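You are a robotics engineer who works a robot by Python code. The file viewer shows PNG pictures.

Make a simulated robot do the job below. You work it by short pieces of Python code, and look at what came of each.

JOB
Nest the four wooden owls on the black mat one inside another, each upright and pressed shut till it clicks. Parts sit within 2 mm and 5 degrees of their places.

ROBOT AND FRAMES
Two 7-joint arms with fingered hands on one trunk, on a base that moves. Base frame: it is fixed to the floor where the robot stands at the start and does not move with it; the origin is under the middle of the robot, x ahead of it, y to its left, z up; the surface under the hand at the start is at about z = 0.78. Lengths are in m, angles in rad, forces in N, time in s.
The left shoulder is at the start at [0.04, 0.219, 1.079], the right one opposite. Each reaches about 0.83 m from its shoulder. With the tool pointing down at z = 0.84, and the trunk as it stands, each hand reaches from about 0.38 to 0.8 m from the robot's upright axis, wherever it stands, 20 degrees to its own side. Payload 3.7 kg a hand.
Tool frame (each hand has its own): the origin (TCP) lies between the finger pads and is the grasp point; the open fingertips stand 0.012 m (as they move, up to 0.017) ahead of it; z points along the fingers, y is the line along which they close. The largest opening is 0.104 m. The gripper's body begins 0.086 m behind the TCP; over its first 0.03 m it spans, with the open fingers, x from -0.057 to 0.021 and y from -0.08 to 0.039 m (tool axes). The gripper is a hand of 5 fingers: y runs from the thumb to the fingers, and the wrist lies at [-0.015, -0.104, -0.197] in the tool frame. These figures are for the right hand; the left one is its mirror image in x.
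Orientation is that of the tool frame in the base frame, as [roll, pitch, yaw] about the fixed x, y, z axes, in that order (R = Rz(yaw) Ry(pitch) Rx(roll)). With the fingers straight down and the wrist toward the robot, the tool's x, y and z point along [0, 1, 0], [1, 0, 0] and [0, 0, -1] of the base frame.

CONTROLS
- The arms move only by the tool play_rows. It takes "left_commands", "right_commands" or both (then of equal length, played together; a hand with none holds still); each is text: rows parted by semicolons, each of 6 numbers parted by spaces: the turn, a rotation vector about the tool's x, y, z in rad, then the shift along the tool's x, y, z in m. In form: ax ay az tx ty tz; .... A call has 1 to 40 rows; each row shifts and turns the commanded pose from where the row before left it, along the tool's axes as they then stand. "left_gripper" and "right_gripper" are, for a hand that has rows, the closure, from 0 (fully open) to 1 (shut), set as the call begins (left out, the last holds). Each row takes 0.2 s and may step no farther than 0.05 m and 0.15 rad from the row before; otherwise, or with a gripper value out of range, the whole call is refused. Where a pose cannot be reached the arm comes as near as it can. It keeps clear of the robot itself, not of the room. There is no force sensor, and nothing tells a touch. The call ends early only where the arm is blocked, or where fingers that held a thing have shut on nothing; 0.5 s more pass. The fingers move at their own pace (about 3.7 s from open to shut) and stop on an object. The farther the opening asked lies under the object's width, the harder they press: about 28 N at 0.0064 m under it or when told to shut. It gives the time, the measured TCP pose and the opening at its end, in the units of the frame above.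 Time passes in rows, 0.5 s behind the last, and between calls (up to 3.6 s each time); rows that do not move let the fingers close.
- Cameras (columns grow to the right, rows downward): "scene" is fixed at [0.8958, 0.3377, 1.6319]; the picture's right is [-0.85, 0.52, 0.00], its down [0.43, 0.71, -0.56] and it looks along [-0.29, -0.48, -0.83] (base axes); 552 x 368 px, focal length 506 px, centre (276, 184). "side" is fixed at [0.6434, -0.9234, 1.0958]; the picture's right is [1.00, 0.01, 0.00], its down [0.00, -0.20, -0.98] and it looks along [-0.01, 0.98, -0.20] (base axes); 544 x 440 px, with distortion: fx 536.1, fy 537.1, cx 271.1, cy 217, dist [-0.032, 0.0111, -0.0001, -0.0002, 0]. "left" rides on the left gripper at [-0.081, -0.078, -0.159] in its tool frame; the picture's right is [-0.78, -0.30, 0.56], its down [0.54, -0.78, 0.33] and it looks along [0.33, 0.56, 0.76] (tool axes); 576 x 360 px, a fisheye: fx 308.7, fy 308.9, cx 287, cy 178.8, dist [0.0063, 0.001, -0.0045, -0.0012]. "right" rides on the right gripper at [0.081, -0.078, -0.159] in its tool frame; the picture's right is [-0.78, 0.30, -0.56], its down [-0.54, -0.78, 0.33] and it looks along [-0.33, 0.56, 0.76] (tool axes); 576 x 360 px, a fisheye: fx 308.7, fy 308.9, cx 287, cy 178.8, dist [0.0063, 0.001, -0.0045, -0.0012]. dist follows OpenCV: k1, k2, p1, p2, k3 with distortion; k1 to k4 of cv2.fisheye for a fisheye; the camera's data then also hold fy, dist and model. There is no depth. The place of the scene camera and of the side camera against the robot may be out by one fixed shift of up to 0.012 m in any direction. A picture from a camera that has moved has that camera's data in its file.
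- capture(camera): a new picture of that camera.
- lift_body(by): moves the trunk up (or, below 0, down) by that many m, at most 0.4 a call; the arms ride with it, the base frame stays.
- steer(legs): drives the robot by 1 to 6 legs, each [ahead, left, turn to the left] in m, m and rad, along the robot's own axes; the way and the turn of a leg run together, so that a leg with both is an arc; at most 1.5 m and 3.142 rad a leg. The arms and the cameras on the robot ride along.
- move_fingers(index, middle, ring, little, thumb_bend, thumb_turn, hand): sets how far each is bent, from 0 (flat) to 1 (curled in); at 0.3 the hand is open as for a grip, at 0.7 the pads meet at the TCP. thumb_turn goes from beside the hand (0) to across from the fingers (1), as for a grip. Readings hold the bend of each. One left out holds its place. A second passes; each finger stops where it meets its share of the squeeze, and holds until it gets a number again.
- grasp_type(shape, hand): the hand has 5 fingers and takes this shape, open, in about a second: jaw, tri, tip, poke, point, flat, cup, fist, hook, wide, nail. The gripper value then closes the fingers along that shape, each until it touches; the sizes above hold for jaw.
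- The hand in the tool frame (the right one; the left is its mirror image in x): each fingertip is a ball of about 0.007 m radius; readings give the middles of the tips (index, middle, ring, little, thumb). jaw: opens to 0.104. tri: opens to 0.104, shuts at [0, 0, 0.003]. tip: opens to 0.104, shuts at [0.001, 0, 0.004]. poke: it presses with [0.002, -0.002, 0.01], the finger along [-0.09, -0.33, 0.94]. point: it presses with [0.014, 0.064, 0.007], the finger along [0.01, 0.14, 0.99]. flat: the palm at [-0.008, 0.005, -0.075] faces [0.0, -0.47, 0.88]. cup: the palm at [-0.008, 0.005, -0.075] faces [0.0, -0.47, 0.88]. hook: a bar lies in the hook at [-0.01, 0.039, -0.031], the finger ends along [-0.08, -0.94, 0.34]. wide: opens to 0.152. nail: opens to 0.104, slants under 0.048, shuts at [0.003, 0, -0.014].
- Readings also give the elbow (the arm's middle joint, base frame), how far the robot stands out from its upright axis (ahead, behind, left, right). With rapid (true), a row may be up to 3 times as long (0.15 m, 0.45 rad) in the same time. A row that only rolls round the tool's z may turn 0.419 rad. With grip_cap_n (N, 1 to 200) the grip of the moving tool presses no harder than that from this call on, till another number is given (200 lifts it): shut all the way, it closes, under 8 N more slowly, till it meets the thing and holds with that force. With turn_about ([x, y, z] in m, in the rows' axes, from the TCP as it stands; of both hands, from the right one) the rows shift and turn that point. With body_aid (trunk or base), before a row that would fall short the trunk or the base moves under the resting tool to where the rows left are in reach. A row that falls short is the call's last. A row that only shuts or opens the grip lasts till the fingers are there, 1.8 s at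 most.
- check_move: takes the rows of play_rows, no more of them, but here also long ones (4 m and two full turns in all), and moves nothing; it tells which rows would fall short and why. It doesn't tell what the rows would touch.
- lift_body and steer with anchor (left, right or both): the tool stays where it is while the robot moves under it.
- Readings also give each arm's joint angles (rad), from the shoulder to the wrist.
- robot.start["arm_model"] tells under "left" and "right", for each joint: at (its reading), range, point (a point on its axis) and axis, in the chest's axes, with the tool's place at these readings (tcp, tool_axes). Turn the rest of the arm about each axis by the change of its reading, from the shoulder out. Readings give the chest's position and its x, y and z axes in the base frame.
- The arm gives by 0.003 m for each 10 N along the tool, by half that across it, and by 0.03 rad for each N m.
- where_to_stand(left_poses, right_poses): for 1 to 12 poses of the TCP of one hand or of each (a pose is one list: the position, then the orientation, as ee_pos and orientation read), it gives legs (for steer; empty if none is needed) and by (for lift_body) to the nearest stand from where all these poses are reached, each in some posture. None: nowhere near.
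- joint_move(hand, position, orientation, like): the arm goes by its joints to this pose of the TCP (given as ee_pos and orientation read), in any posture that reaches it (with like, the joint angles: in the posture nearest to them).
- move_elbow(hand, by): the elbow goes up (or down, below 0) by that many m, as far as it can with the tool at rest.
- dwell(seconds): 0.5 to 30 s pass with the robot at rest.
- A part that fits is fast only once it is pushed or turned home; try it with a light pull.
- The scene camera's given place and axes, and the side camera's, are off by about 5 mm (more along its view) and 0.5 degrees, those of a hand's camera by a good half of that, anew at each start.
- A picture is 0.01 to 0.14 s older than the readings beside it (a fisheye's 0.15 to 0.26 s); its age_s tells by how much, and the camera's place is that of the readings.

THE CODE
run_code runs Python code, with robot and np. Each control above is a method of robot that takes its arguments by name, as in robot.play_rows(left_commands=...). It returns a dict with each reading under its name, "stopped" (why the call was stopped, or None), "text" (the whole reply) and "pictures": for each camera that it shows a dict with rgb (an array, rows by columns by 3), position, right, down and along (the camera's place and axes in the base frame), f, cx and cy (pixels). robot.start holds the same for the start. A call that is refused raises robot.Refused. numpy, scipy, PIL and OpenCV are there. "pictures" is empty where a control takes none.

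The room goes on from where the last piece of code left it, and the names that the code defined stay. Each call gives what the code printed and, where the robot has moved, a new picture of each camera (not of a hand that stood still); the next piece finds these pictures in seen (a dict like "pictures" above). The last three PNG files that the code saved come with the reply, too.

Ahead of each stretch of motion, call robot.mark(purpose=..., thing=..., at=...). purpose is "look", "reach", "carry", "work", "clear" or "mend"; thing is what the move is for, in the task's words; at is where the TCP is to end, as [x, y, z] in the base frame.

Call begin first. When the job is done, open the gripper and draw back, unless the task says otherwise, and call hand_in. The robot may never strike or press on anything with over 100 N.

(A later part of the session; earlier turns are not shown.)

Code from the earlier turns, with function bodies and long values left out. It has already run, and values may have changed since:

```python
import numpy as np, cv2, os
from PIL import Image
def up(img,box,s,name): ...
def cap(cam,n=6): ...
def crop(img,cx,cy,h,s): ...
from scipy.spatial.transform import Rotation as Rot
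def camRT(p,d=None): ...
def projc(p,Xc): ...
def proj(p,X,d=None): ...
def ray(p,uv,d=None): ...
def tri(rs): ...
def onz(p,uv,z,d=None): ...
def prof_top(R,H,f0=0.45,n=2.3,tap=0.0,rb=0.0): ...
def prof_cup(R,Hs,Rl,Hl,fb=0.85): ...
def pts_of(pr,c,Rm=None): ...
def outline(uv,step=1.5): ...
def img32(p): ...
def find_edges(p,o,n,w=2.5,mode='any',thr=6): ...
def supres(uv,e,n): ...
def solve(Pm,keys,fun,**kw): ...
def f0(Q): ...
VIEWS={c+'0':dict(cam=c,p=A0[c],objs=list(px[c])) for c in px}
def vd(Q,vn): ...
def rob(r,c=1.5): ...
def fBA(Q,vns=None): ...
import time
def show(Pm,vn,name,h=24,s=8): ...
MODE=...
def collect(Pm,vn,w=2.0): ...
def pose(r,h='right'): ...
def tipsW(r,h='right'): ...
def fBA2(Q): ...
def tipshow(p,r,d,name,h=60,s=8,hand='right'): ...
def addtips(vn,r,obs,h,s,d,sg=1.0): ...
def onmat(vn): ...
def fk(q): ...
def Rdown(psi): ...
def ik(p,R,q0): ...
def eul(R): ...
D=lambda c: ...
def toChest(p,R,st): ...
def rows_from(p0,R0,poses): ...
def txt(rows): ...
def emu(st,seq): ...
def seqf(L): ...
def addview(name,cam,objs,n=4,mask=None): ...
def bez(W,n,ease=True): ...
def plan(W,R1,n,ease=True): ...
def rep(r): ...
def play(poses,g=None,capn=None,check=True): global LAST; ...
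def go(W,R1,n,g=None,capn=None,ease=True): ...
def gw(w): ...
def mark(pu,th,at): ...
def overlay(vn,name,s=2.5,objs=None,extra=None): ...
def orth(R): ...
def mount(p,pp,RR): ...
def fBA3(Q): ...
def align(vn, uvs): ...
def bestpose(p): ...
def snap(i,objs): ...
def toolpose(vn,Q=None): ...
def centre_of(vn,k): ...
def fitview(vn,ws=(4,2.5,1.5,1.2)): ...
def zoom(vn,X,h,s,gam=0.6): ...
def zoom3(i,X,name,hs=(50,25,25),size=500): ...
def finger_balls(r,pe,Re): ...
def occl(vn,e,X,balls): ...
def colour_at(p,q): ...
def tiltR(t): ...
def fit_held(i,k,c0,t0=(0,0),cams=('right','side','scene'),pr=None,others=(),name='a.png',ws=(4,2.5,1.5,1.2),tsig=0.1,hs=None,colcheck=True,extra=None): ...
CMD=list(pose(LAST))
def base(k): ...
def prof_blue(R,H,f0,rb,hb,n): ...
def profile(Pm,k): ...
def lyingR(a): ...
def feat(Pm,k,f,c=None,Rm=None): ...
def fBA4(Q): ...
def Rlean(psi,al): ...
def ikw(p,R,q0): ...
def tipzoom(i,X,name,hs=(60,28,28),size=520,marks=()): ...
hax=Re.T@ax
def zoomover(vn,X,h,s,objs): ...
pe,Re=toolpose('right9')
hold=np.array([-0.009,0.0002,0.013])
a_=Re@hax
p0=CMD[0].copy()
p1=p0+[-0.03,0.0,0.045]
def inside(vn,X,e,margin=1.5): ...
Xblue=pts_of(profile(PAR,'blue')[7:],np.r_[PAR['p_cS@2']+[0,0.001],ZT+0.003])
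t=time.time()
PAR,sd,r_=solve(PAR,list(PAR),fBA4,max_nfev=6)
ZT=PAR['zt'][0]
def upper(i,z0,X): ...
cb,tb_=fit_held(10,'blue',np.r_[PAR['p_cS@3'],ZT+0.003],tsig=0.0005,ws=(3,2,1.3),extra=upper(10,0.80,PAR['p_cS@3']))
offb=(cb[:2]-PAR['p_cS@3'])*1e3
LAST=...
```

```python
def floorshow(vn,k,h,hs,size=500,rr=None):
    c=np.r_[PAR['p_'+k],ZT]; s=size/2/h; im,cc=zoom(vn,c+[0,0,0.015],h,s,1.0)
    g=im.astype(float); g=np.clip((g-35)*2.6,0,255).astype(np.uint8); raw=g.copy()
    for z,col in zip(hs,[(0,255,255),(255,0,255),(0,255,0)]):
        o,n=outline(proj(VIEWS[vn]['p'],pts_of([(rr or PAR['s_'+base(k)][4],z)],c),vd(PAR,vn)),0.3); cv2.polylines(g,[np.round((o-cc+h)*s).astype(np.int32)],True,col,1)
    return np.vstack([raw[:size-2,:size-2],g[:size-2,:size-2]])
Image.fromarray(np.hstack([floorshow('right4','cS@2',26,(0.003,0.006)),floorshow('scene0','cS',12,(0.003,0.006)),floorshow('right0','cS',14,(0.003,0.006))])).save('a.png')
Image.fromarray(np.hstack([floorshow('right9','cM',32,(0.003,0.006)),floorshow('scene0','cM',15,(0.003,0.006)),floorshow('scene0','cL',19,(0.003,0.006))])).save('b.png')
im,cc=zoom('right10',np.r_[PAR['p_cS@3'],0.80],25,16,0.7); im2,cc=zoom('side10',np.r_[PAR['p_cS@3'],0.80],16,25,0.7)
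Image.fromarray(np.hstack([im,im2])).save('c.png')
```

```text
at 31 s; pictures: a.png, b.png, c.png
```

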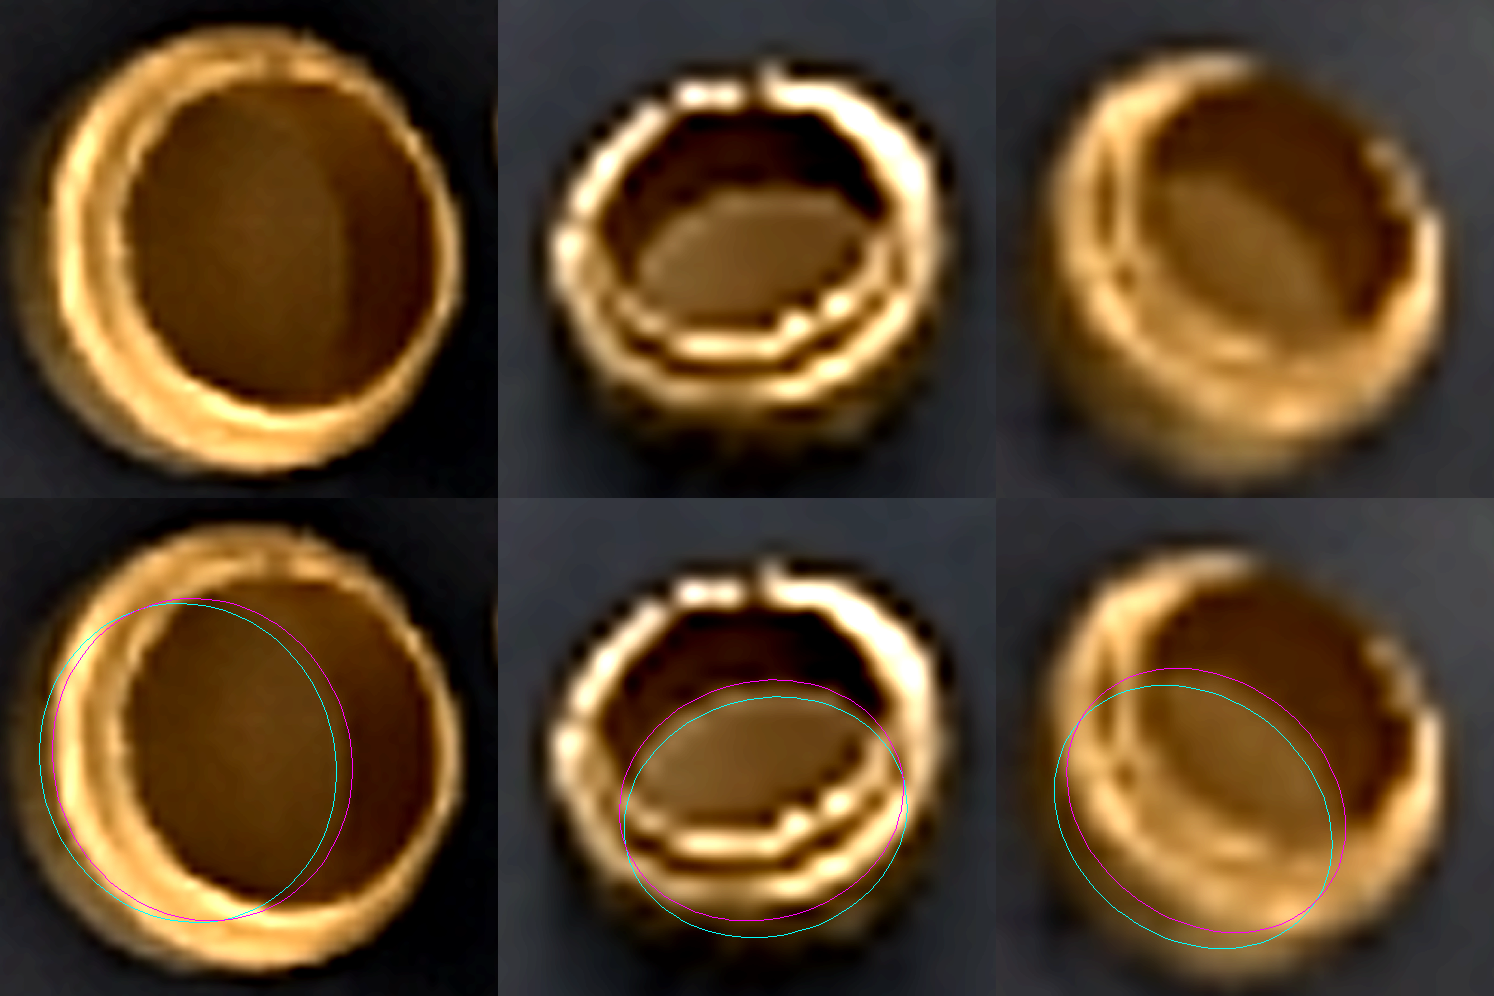

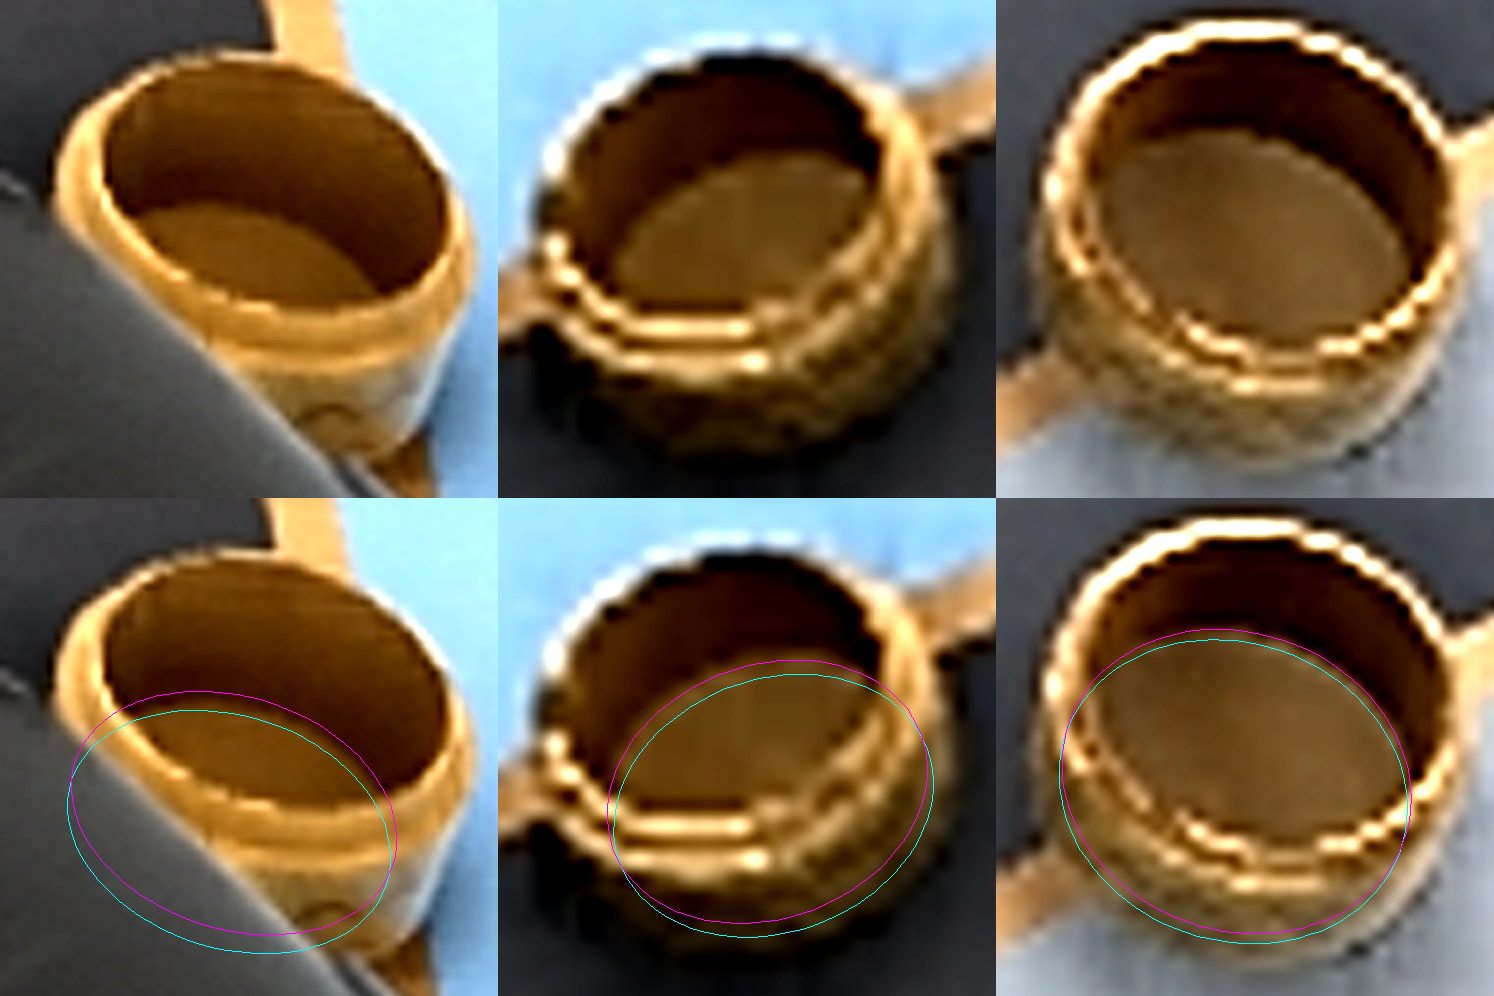

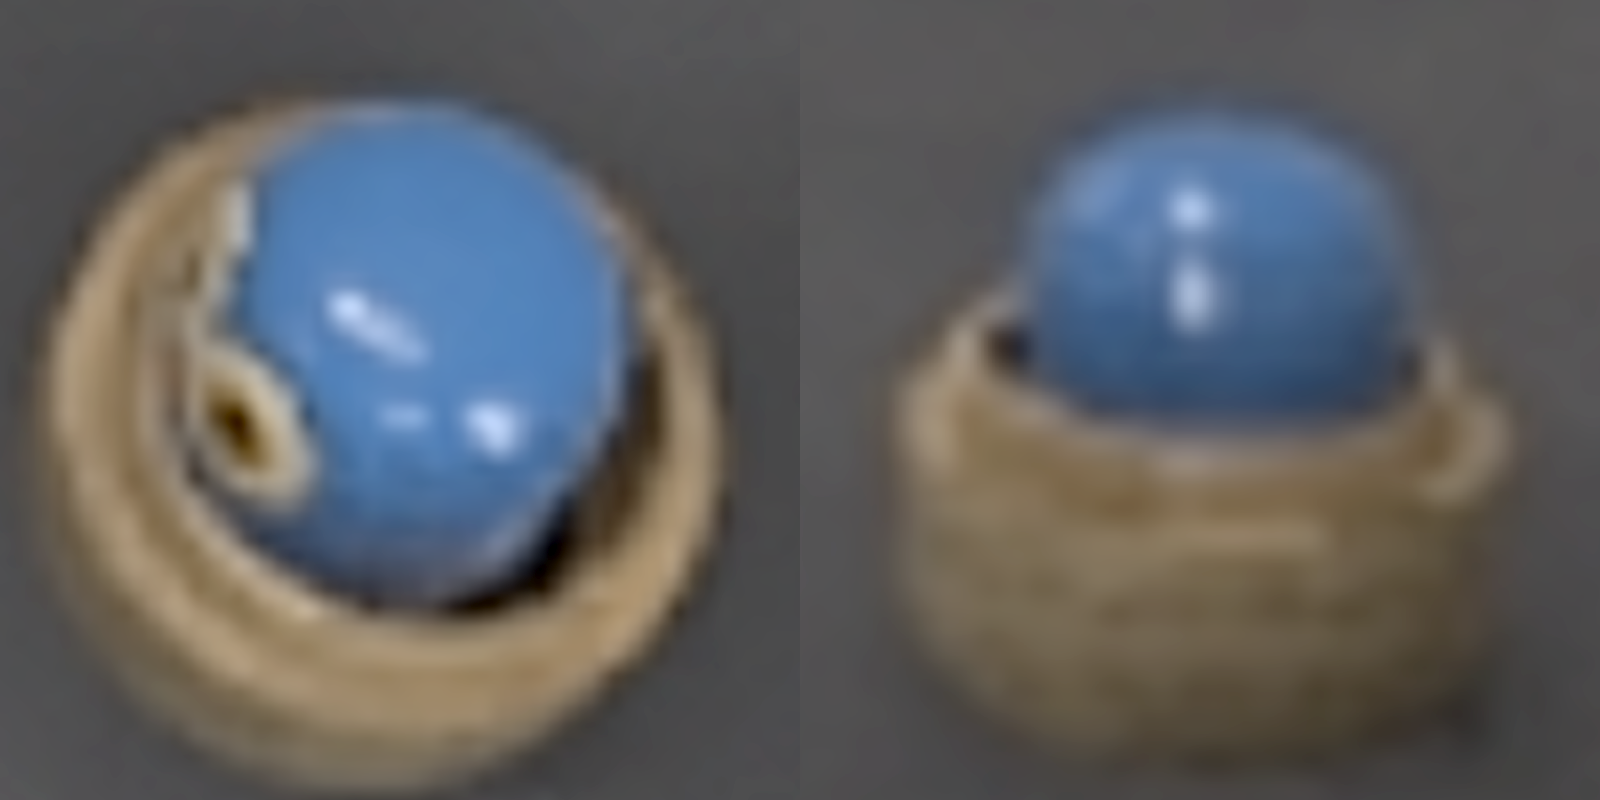

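```python
ub=offb/np.linalg.norm(offb); Rn=Rdown(np.radians(26))
tipI=np.array(LAST['right_fingertips'][0])
tp=np.r_[cb[:2]+ub*0.0185,0.8132]-Rn@tipI-np.array([0.0015,0.0003,-0.0003]); print(tp)
mark('reach','smallest (blue) owl, to centre it',tp)
r=go([np.r_[tp[:2]+ub*0.003,0.845],tp],Rn,8)
def blue_off(i,cupkey):
    vn='right%s'%i
    snap(i,['red','grn']); fitview(vn)
    PAR['p_tmp']=PAR['p_'+cupkey].copy(); k='cS@v%s'%i; PAR['p_'+k]=PAR.pop('p_tmp'); MODE[k]='down'
    pe,Re=toolpose(vn); balls=finger_balls(LAST,pe,Re); Xc=np.r_[PAR['p_'+k],0.80]
    keep={}
    for c in ('right','side','scene'):
        v='%s%s'%(c,i); keep[v]=(VIEWS[v]['objs'],VIEWS[v]['obs']); VIEWS[v]['objs']=[k]
        VIEWS[v]['mask']=(lambda v:lambda kk,e:(~inside(v,Xblue,e))&occl(v,e,Xc,balls) if kk[0]=='c' else np.ones(len(e),bool))(v)
    for w in (2.5,1.5):
        for v in keep: collect(PAR,v,w)
        PAR['p_'+k]=solve(PAR,['p_'+k],lambda Q:fBA(Q,list(keep)),max_nfev=8)[0]['p_'+k]
    cup=PAR.pop('p_'+k)
    for v in keep: VIEWS[v]['objs'],VIEWS[v]['obs']=keep[v]
    c,t=fit_held(i,'blue',np.r_[cup+[0.0005,0.001],ZT+0.0056],cams=('right','side'),tsig=0.0005,ws=(2,1.5,1.3),extra=upper(i,0.80,cup))
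    print('cup',cup,'blue off mm',(c[:2]-cup)*1e3,'floor',c[2]-ZT)
    return cup,c
cup,cb=blue_off(11,'cS@3')
T=tipzoom(11,cb+[0,0,0.02],'b.png',hs=(45,22,22)); print('tip',T[0],'from owl axis',T[0,:2]-cb[:2],np.linalg.norm(T[0,:2]-cb[:2]))
```

```text
[ 0.727  -0.1756  0.818 ]
t 33.4 stopped None pos [ 0.7268 -0.1768  0.8174] err mm [-0.2 -1.2 -0.6] rot err [-0.002   0.0019 -0.0006] w 0.0599
  tips [[-0.0001, 0.0372, 0.0045], [-0.009, -0.0049, -0.0478], [-0.0001, -0.038, 0.0027]] q [1.112, 1.55, -1.311, 1.915, -1.991, 0.815, -2.559] chest [0.124, -0.0049, 1.0771] elbow [0.4375, -0.4451, 1.0703]
  ee-cmd [-0.2 -1.2 -0.6] cam-cmd [-1.3 -0.6  0.1] rot ee [-0.002   0.0019 -0.0006] rot cam [-0.0008  0.0004 -0.0007]
right11 tool [ 0.7279 -0.1765  0.8182] minus cmd mm [ 0.8 -0.9  0.2] [-0.001  -0.0004 -0.0007]
blue base centre [ 0.7529 -0.1749  0.7876] sd [0.0002 0.0002 0.0002] tilt deg [0. 0.] sd [0.0286 0.0286] | in tool [-0.0095  0.0232  0.0306] axis [-0.0011 -0.0001 -1.    ]
cup [ 0.7516 -0.1766] blue off mm [1.3329 1.7314] floor 0.005825570835400473
tip [ 0.7614 -0.1603  0.8137] from owl axis [0.0085 0.0146] 0.016895970082726086
at 33 s; pictures: scene, right, side, a.png, b.png
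```

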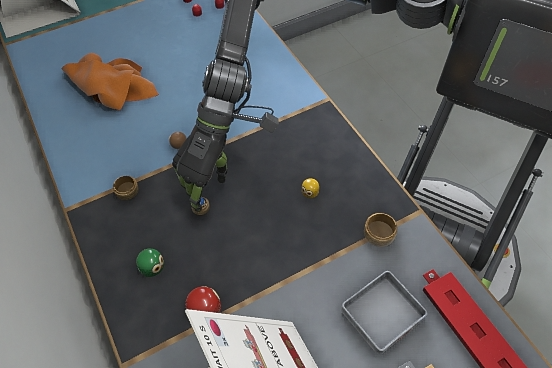

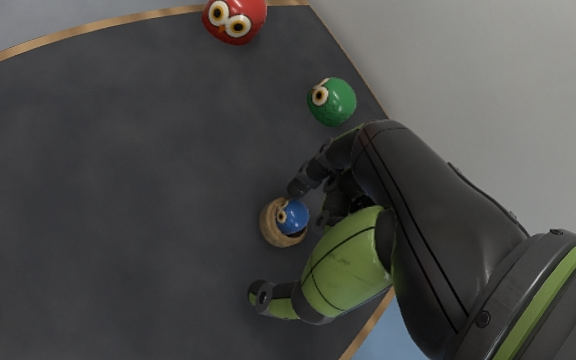

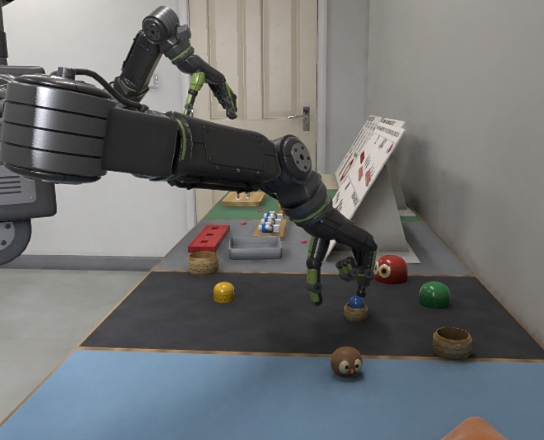

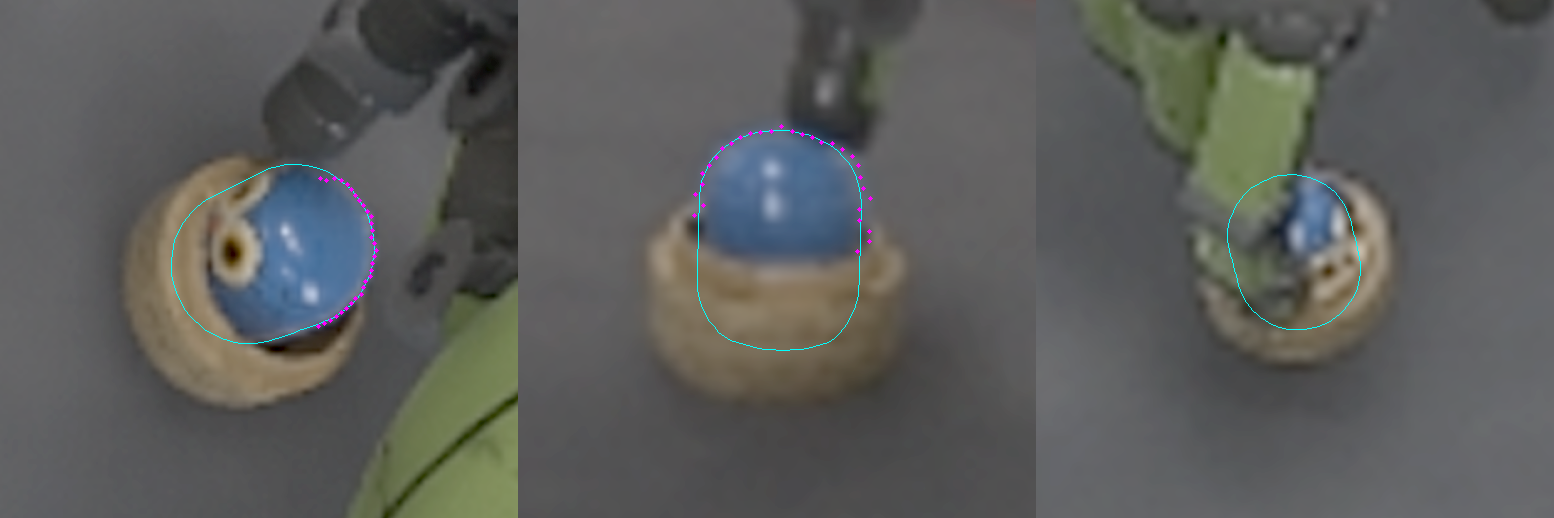

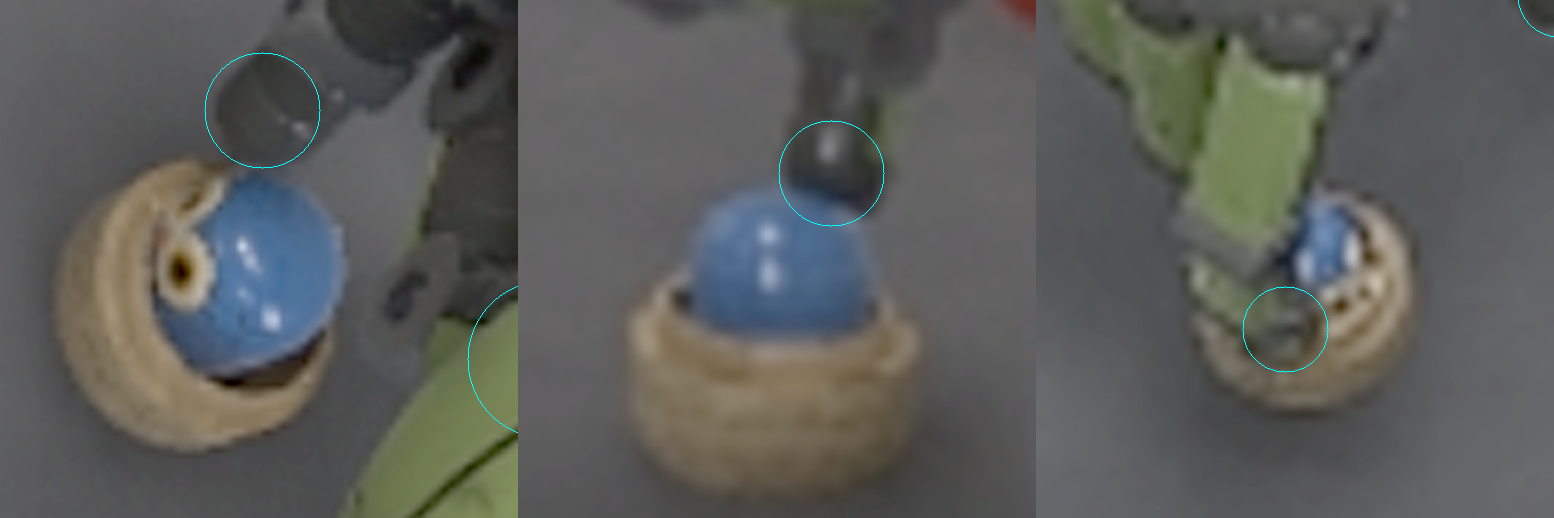

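```python
ub=np.array([0.56,0.83]); tp=CMD[0]+np.r_[-ub*0.0032,-0.0008]
mark('work','smallest (blue) owl, to the middle of the lower half',tp)
r=go([tp],None,4)
cup,cb=blue_off(12,'cS@3')
T=tipzoom(12,cb+[0,0,0.02],'b.png',hs=(45,22,22)); print('tip',T[0],'from owl axis',T[0,:2]-cb[:2],np.linalg.norm(T[0,:2]-cb[:2]))
```

```text
t 34.5 stopped None pos [ 0.724  -0.1781  0.8162] err mm [-1.3  0.2 -1. ] rot err [-0.0012  0.0001 -0.0006] w 0.06
  tips [[-0.0001, 0.0372, 0.0045], [-0.009, -0.0049, -0.0478], [-0.0001, -0.038, 0.0027]] q [1.107, 1.56, -1.314, 1.922, -1.995, 0.805, -2.555] chest [0.124, -0.0049, 1.0771] elbow [0.4361, -0.4432, 1.0731]
  ee-cmd [-1.3  0.2 -1. ] cam-cmd [-0.8  0.6 -0.6] rot ee [-0.0012  0.0001 -0.0006] rot cam [ 0.      0.0002 -0.0034]
right12 tool [ 0.7256 -0.1785  0.8167] minus cmd mm [ 0.3 -0.2 -0.5] [-0.0018 -0.0017 -0.0016]
blue base centre [ 0.7513 -0.1766  0.7875] sd [0.0002 0.0002 0.0002] tilt deg [0.0001 0.0002] sd [0.0286 0.0286] | in tool [-0.0095  0.024   0.0292] axis [-0.0024  0.0008 -1.    ]
cup [ 0.7515 -0.1766] blue off mm [-0.2133  0.0246] floor 0.005782118644139023
tip [ 0.7591 -0.1623  0.8122] from owl axis [0.0078 0.0143] 0.016250956589858475
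at 35 s; pictures: scene, side, a.png, b.png
```

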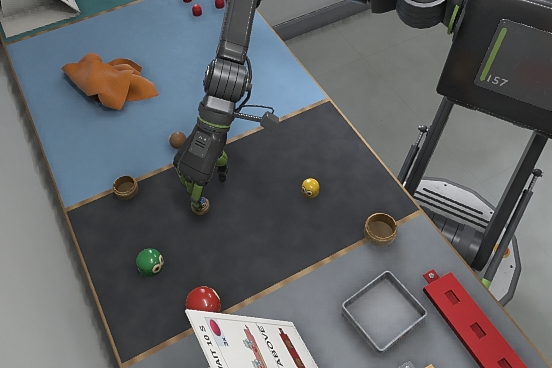

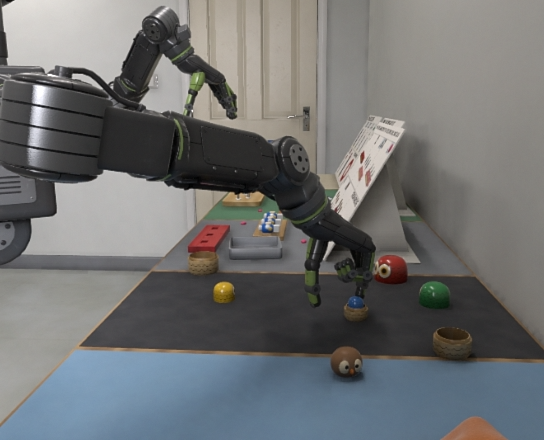

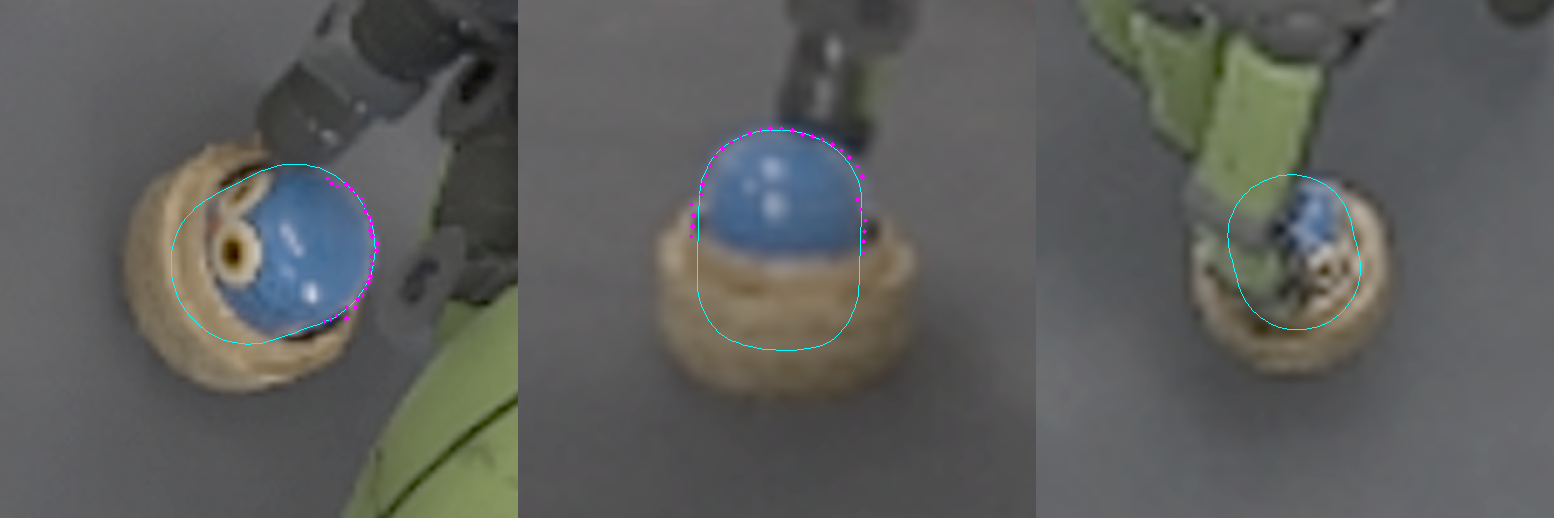

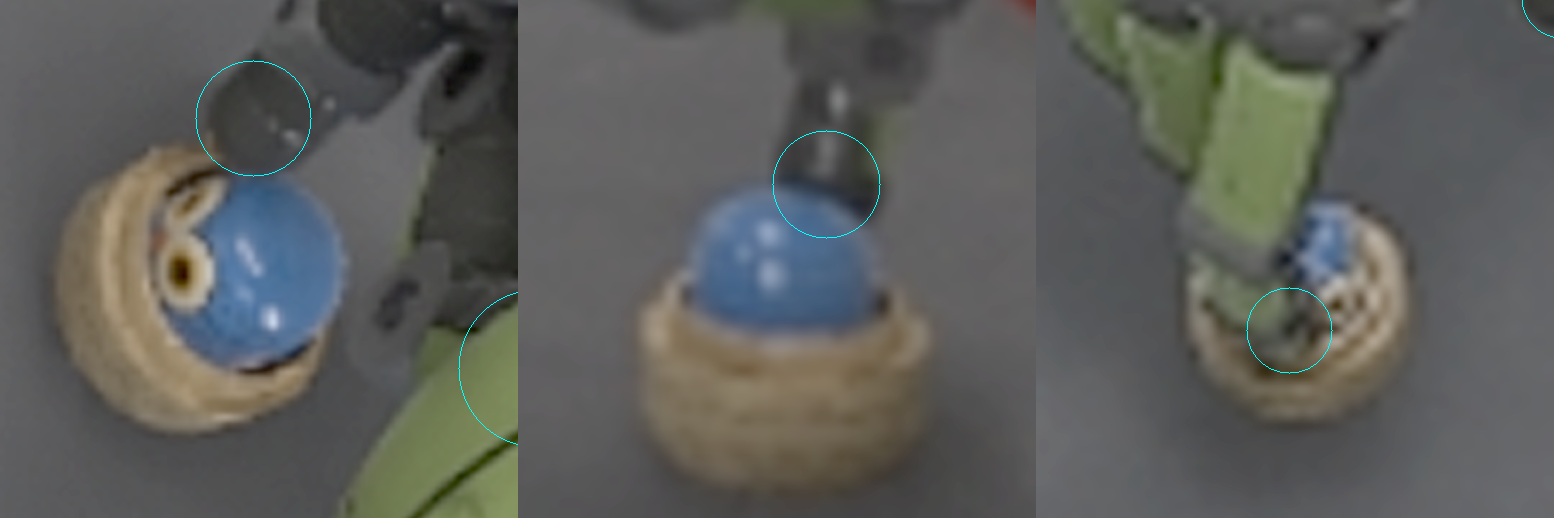

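```python
Ry=Rdown(np.radians(58)); ty=np.r_[PAR['p_yel'],ZT+0.0155]
mark('reach','yellow upper half',ty)
p0=CMD[0].copy()
r=go([p0+np.r_[ub*0.003,0.014],p0+[-0.008,0.004,0.03]],None,4)
r=robot.grasp_type(shape='tri',hand='right'); LAST=r
cup,cb=blue_off(13,'cS@3')
if np.linalg.norm(cb[:2]-cup)<0.0013:
    print(robot.check_move(right_commands=txt(rows_from(*CMD,[(ty+[0,0,0.04],Ry),(ty,Ry)])))['text'])
    r=go([np.r_[ty[:2]+[0.02,-0.008],0.855],ty+[0,0,0.028]],Ry,11,g=gw(0.054))
```

```text
t 35.8 stopped None pos [ 0.7171 -0.1735  0.8461] err mm [-0.2  0.8 -1.1] rot err [-0.0012  0.0001 -0.0006] w 0.06
  tips [[-0.0001, 0.0372, 0.0045], [-0.009, -0.0049, -0.0478], [-0.0001, -0.038, 0.0027]] q [1.145, 1.58, -1.26, 1.967, -1.948, 0.892, -2.567] chest [0.124, -0.0049, 1.0771] elbow [0.4295, -0.4469, 1.0766]
  ee-cmd [ 1.7  0.7 -0.4] cam-cmd [-1.   1.4 -0.9] rot ee [-0.002   0.0019 -0.0006] rot cam [-0.0007  0.0017 -0.0018]
right13 tool [ 0.7195 -0.1744  0.8471] minus cmd mm [ 2.3 -0.1 -0.1] [-0.0024 -0.0001 -0.002 ]
blue base centre [ 0.7511 -0.1773  0.7877] sd [0.0002 0.0002 0.0002] tilt deg [0.0001 0.0002] sd [0.0286 0.0286] | in tool [-0.0163  0.0272  0.0594] axis [-0.0022 -0.001  -1.    ]
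cup [ 0.7513 -0.1766] blue off mm [-0.1739 -0.6784] floor 0.005900516185067817
every row is in reach
right fingertips at the last pose, as now bent (base frame): [[0.572, -0.045, 0.793], [0.584, -0.057, 0.792], [0.566, -0.117, 0.851], [0.574, -0.124, 0.858], [0.517, -0.148, 0.794]]
t 39.9 stopped None pos [ 0.5478 -0.0979  0.8233] err mm [-0.7  0.4 -2. ] rot err [-0.0004 -0.0056  0.0019] w 0.0548
  tips [[0.0085, 0.0343, 0.0048], [-0.009, 0.0337, 0.0043], [-0.0001, -0.0348, 0.0033]] q [1.026, 1.684, -1.316, 2.438, -2.002, 0.73, -2.738] chest [0.1235, -0.0048, 1.0771] elbow [0.4042, -0.4595, 1.0908]
at 40 s; pictures: scene, right, side, a.png
```

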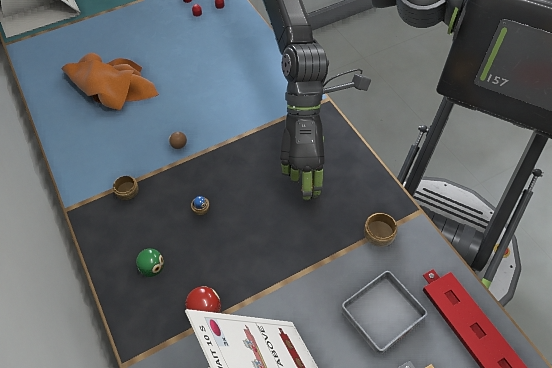

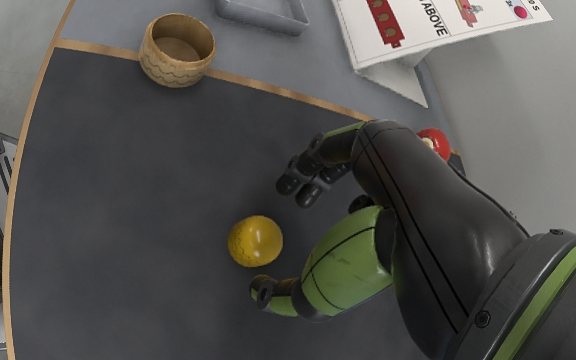

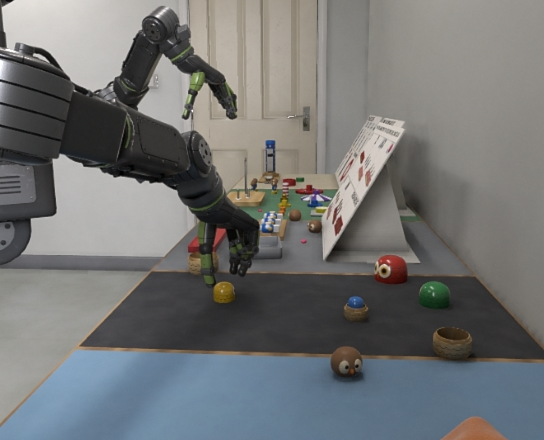

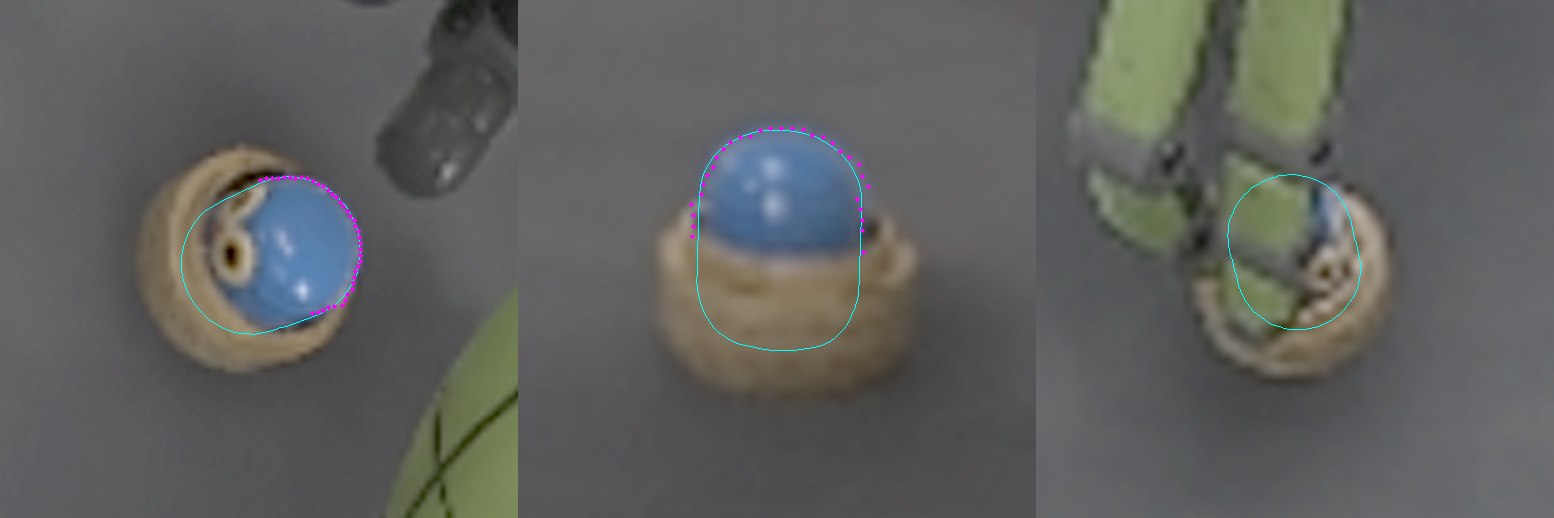

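```python
snap(14,['yel','cL']); VIEWS['right14']['mask']=lambda k,e:np.ones(len(e),bool)
fitview('right14')
Xblue=pts_of(profile(PAR,'blue')[7:],cb)
for vn in ['right13']:
    VIEWS[vn]['objs']=['red','grn','cS@3']; collect(PAR,vn,1.5)
t=time.time(); PAR,sd,r_=solve(PAR,list(PAR),fBA4,max_nfev=5)
collect(PAR,'right14',1.3); PAR,sd,r_=solve(PAR,list(PAR),fBA4,max_nfev=4); print(time.time()-t)
for k in ['zt','dome','s_yel','s_cS','s_cL','p_cS@3','p_yel','p_cL','d_right','d_side','d_scene','e_right14']: print(k,PAR[k],sd[k])
ZT=PAR['zt'][0]
show(PAR,'right14','a.png',46,4)
pe,Re=toolpose('right14'); print(pe,(pe-CMD[0])*1e3,Rot.from_matrix(Re@CMD[1].T).as_rotvec())
T=tipzoom(14,pe-[0,0,0.015],'b.png',hs=(75,34),size=760)
```

```text
ee-cmd [-0.7  0.4 -2. ] cam-cmd [ 0.6  0.9 -1.4] rot ee [-0.0004 -0.0056  0.0019] rot cam [-0.0011 -0.0042  0.0021]
right14 tool [ 0.5485 -0.0997  0.8248] minus cmd mm [-0.  -1.4 -0.5] [ 0.0016 -0.0042 -0.0018]
19.955856323242188
zt [0.7821] [0.0004]
dome [0.4486 2.3108 0.0221] [0.0211 0.0885 0.0031]
s_yel [0.0174 0.0283] [0.0001 0.0004]
s_cS [0.0174 0.0165 0.0147 0.021  0.0133] [0.0001 0.0003 0.0002 0.0002 0.0001]
s_cL [0.0293 0.028  0.0267 0.0322 0.0253] [0.0001 0.0004 0.0002 0.0003 0.0001]
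p_cS@3 [ 0.7517 -0.1771] [0.0004 0.0004]
p_yel [ 0.5483 -0.098 ] [0.0005 0.0005]
p_cL [0.4924 0.0522] [0.0006 0.0006]
d_right [ 0.0044 -0.006   0.0018  0.0027  0.0029  0.0035] [0.0015 0.0013 0.0012 0.0004 0.0005 0.0005]
d_side [-0.0081 -0.0068  0.0046  0.0008  0.0012 -0.0003] [0.0011 0.0016 0.0008 0.0015 0.0011 0.0015]
d_scene [ 0.0094 -0.0014  0.0109  0.0036  0.0103  0.0017] [0.0024 0.0024 0.0014 0.0023 0.0023 0.0015]
e_right14 [-0.0014 -0.0002  0.0003  0.0007  0.0008 -0.0006] [0.0017 0.0017 0.0014 0.0005 0.0005 0.0005]
[ 0.5484 -0.0991  0.824 ] [-0.0991 -0.7492 -1.3033] [-0.0017 -0.0046  0.001 ]
at 40 s; pictures: a.png, b.png
```

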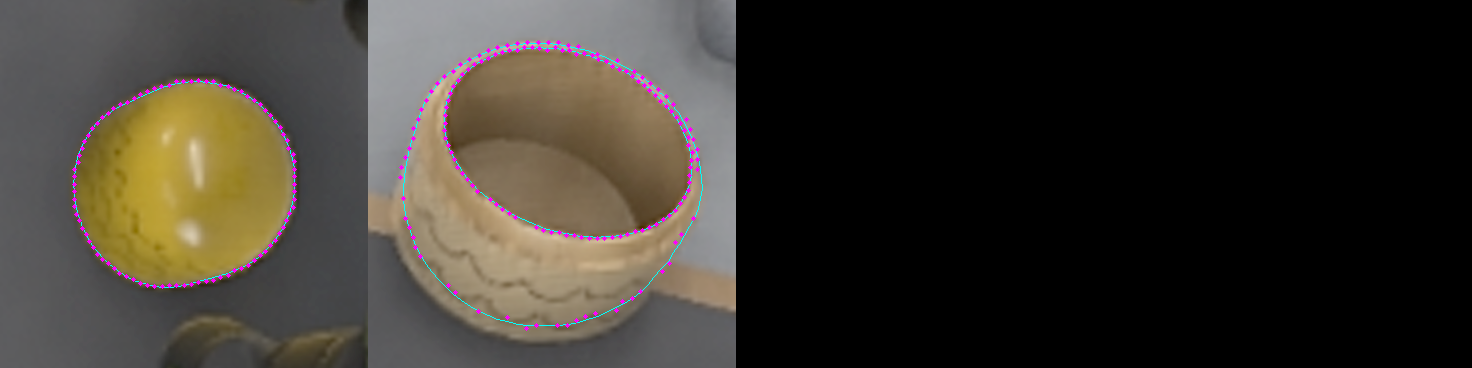

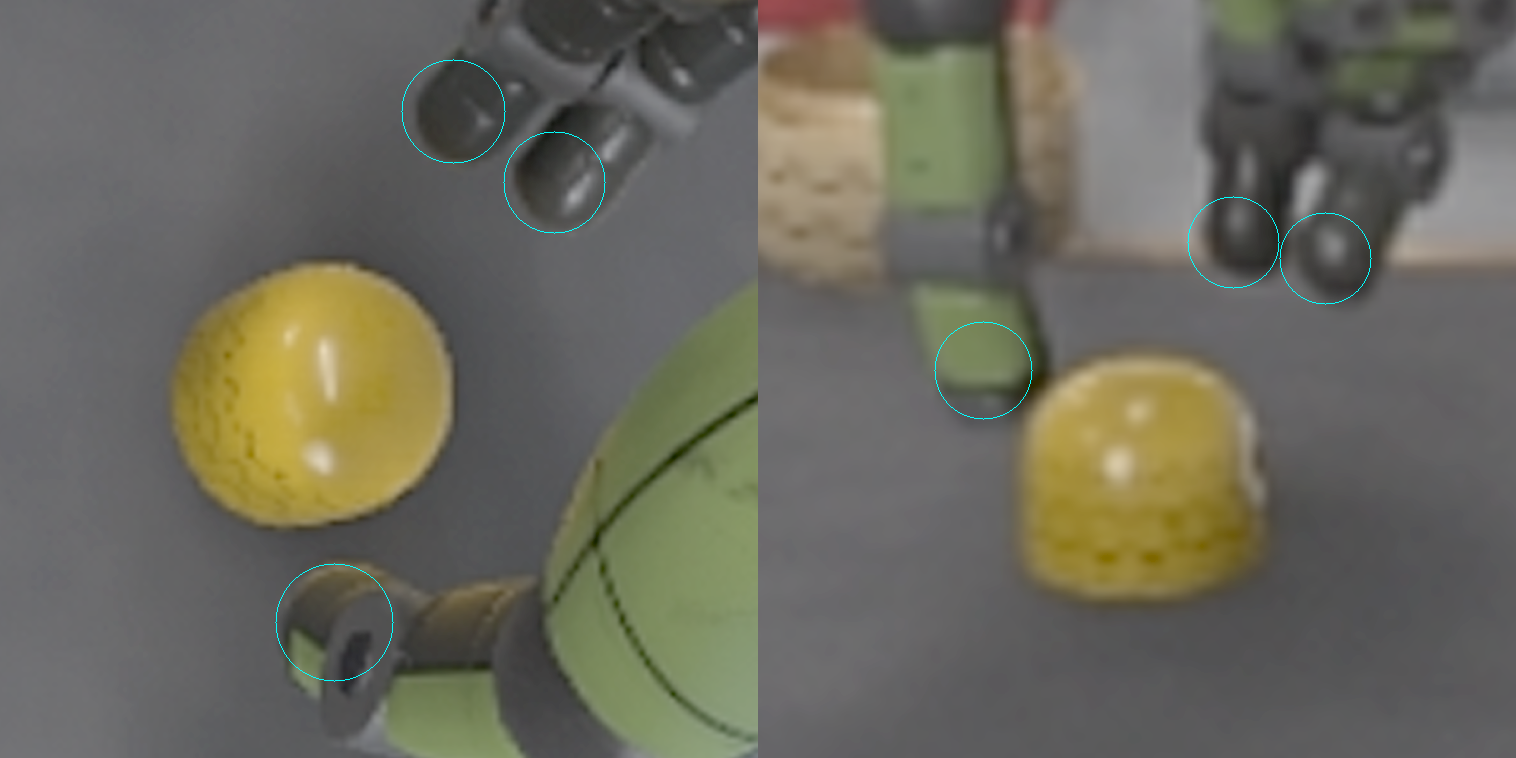

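```python
def collect(Pm,vn,w=2.0):
    v=VIEWS[vn]; out=[]
    for k in v['objs']:
        for f in (['sil','rim'] if k[0]=='c' else ['sil']):
            uv=proj(v['p'],feat(Pm,k,f),vd(Pm,vn)); o,n=outline(uv)
            md=v.get('mode',{}).get(k,MODE[k])
            e,ok,g=find_edges(v['p'],o,n,w if f=='sil' else min(w,2.5),md if f=='sil' else 'up',thr=4 if f=='sil' else 10)
            if 'mask' in v: ok&=v['mask'](k,e)
            if ok.sum()>5: out.append((k,f,e[ok],n[ok]))
    v['obs']=out
BROWN=(1.1,0.1,-1.1)
VIEWS['right14']['mode']={'cL':BROWN}
collect(PAR,'right14',6)
for vn in ['right1','side0','scene0','left0']:
    VIEWS[vn]['obs']=[o for o in VIEWS[vn]['obs'] if not(o[0]=='cL' and o[1]=='sil' and vn!='left0')]
for vn in ['side0','scene0','right0']:
    VIEWS[vn]['obs']=[o for o in VIEWS[vn]['obs'] if not(o[0] in('cM','cS') and o[1]=='sil' and vn!='side0')]
PAR['fb']=np.array([0.8]); PAR['s_cL']=np.array([0.0293,0.030,0.0265,0.0345,0.0252])
PAR,sd,r_=solve(PAR,list(PAR),fBA4,max_nfev=6)
collect(PAR,'right14',2); PAR,sd,r_=solve(PAR,list(PAR),fBA4,max_nfev=5)
for k in ['zt','dome','fb','s_yel','s_cS','s_cM','s_cL','p_cS@3','p_yel','p_cL','d_right','d_side','d_scene','e_right14']: print(k,PAR[k],sd[k])
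ZT=PAR['zt'][0]
show(PAR,'right14','a.png',46,4); show(PAR,'side0','c.png')
pe,Re=toolpose('right14'); print(pe,(pe-CMD[0])*1e3,Rot.from_matrix(Re@CMD[1].T).as_rotvec())
T=tipzoom(14,pe-[0,0,0.015],'b.png',hs=(75,34),size=760)
```

```text
zt [0.7819] [0.0004]
dome [0.4475 2.322  0.0216] [0.021  0.0874 0.0032]
fb [0.8603] [0.0084]
s_yel [0.0174 0.0283] [0.0001 0.0004]
s_cS [0.0173 0.0161 0.0147 0.0204 0.0133] [0.0001 0.0003 0.0002 0.0002 0.0001]
s_cM [0.0234 0.0223 0.0206 0.0266 0.0192] [0.0001 0.0003 0.0001 0.0002 0.0001]
s_cL [0.0293 0.0284 0.0266 0.0328 0.0252] [0.0001 0.0004 0.0001 0.0003 0.0001]
p_cS@3 [ 0.752  -0.1771] [0.0004 0.0004]
p_yel [ 0.5483 -0.0977] [0.0005 0.0005]
p_cL [0.4924 0.052 ] [0.0006 0.0006]
d_right [ 0.0047 -0.0058  0.0023  0.0026  0.0029  0.0035] [0.0015 0.0013 0.0012 0.0004 0.0005 0.0005]
d_side [-0.0056 -0.008   0.0049  0.0019  0.0035 -0.0013] [0.0012 0.0017 0.0009 0.0015 0.0012 0.0015]
d_scene [ 0.006  -0.0013  0.01    0.0036  0.007   0.0012] [0.0025 0.0026 0.0015 0.0025 0.0024 0.0016]
e_right14 [-0.0012  0.0001  0.0012  0.0006  0.0007 -0.0006] [0.0017 0.0017 0.0014 0.0005 0.0005 0.0005]
[ 0.5484 -0.0989  0.824 ] [-0.0913 -0.5729 -1.2966] [-0.0009 -0.0047  0.0004]
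at 40 s; pictures: a.png, c.png, b.png
```

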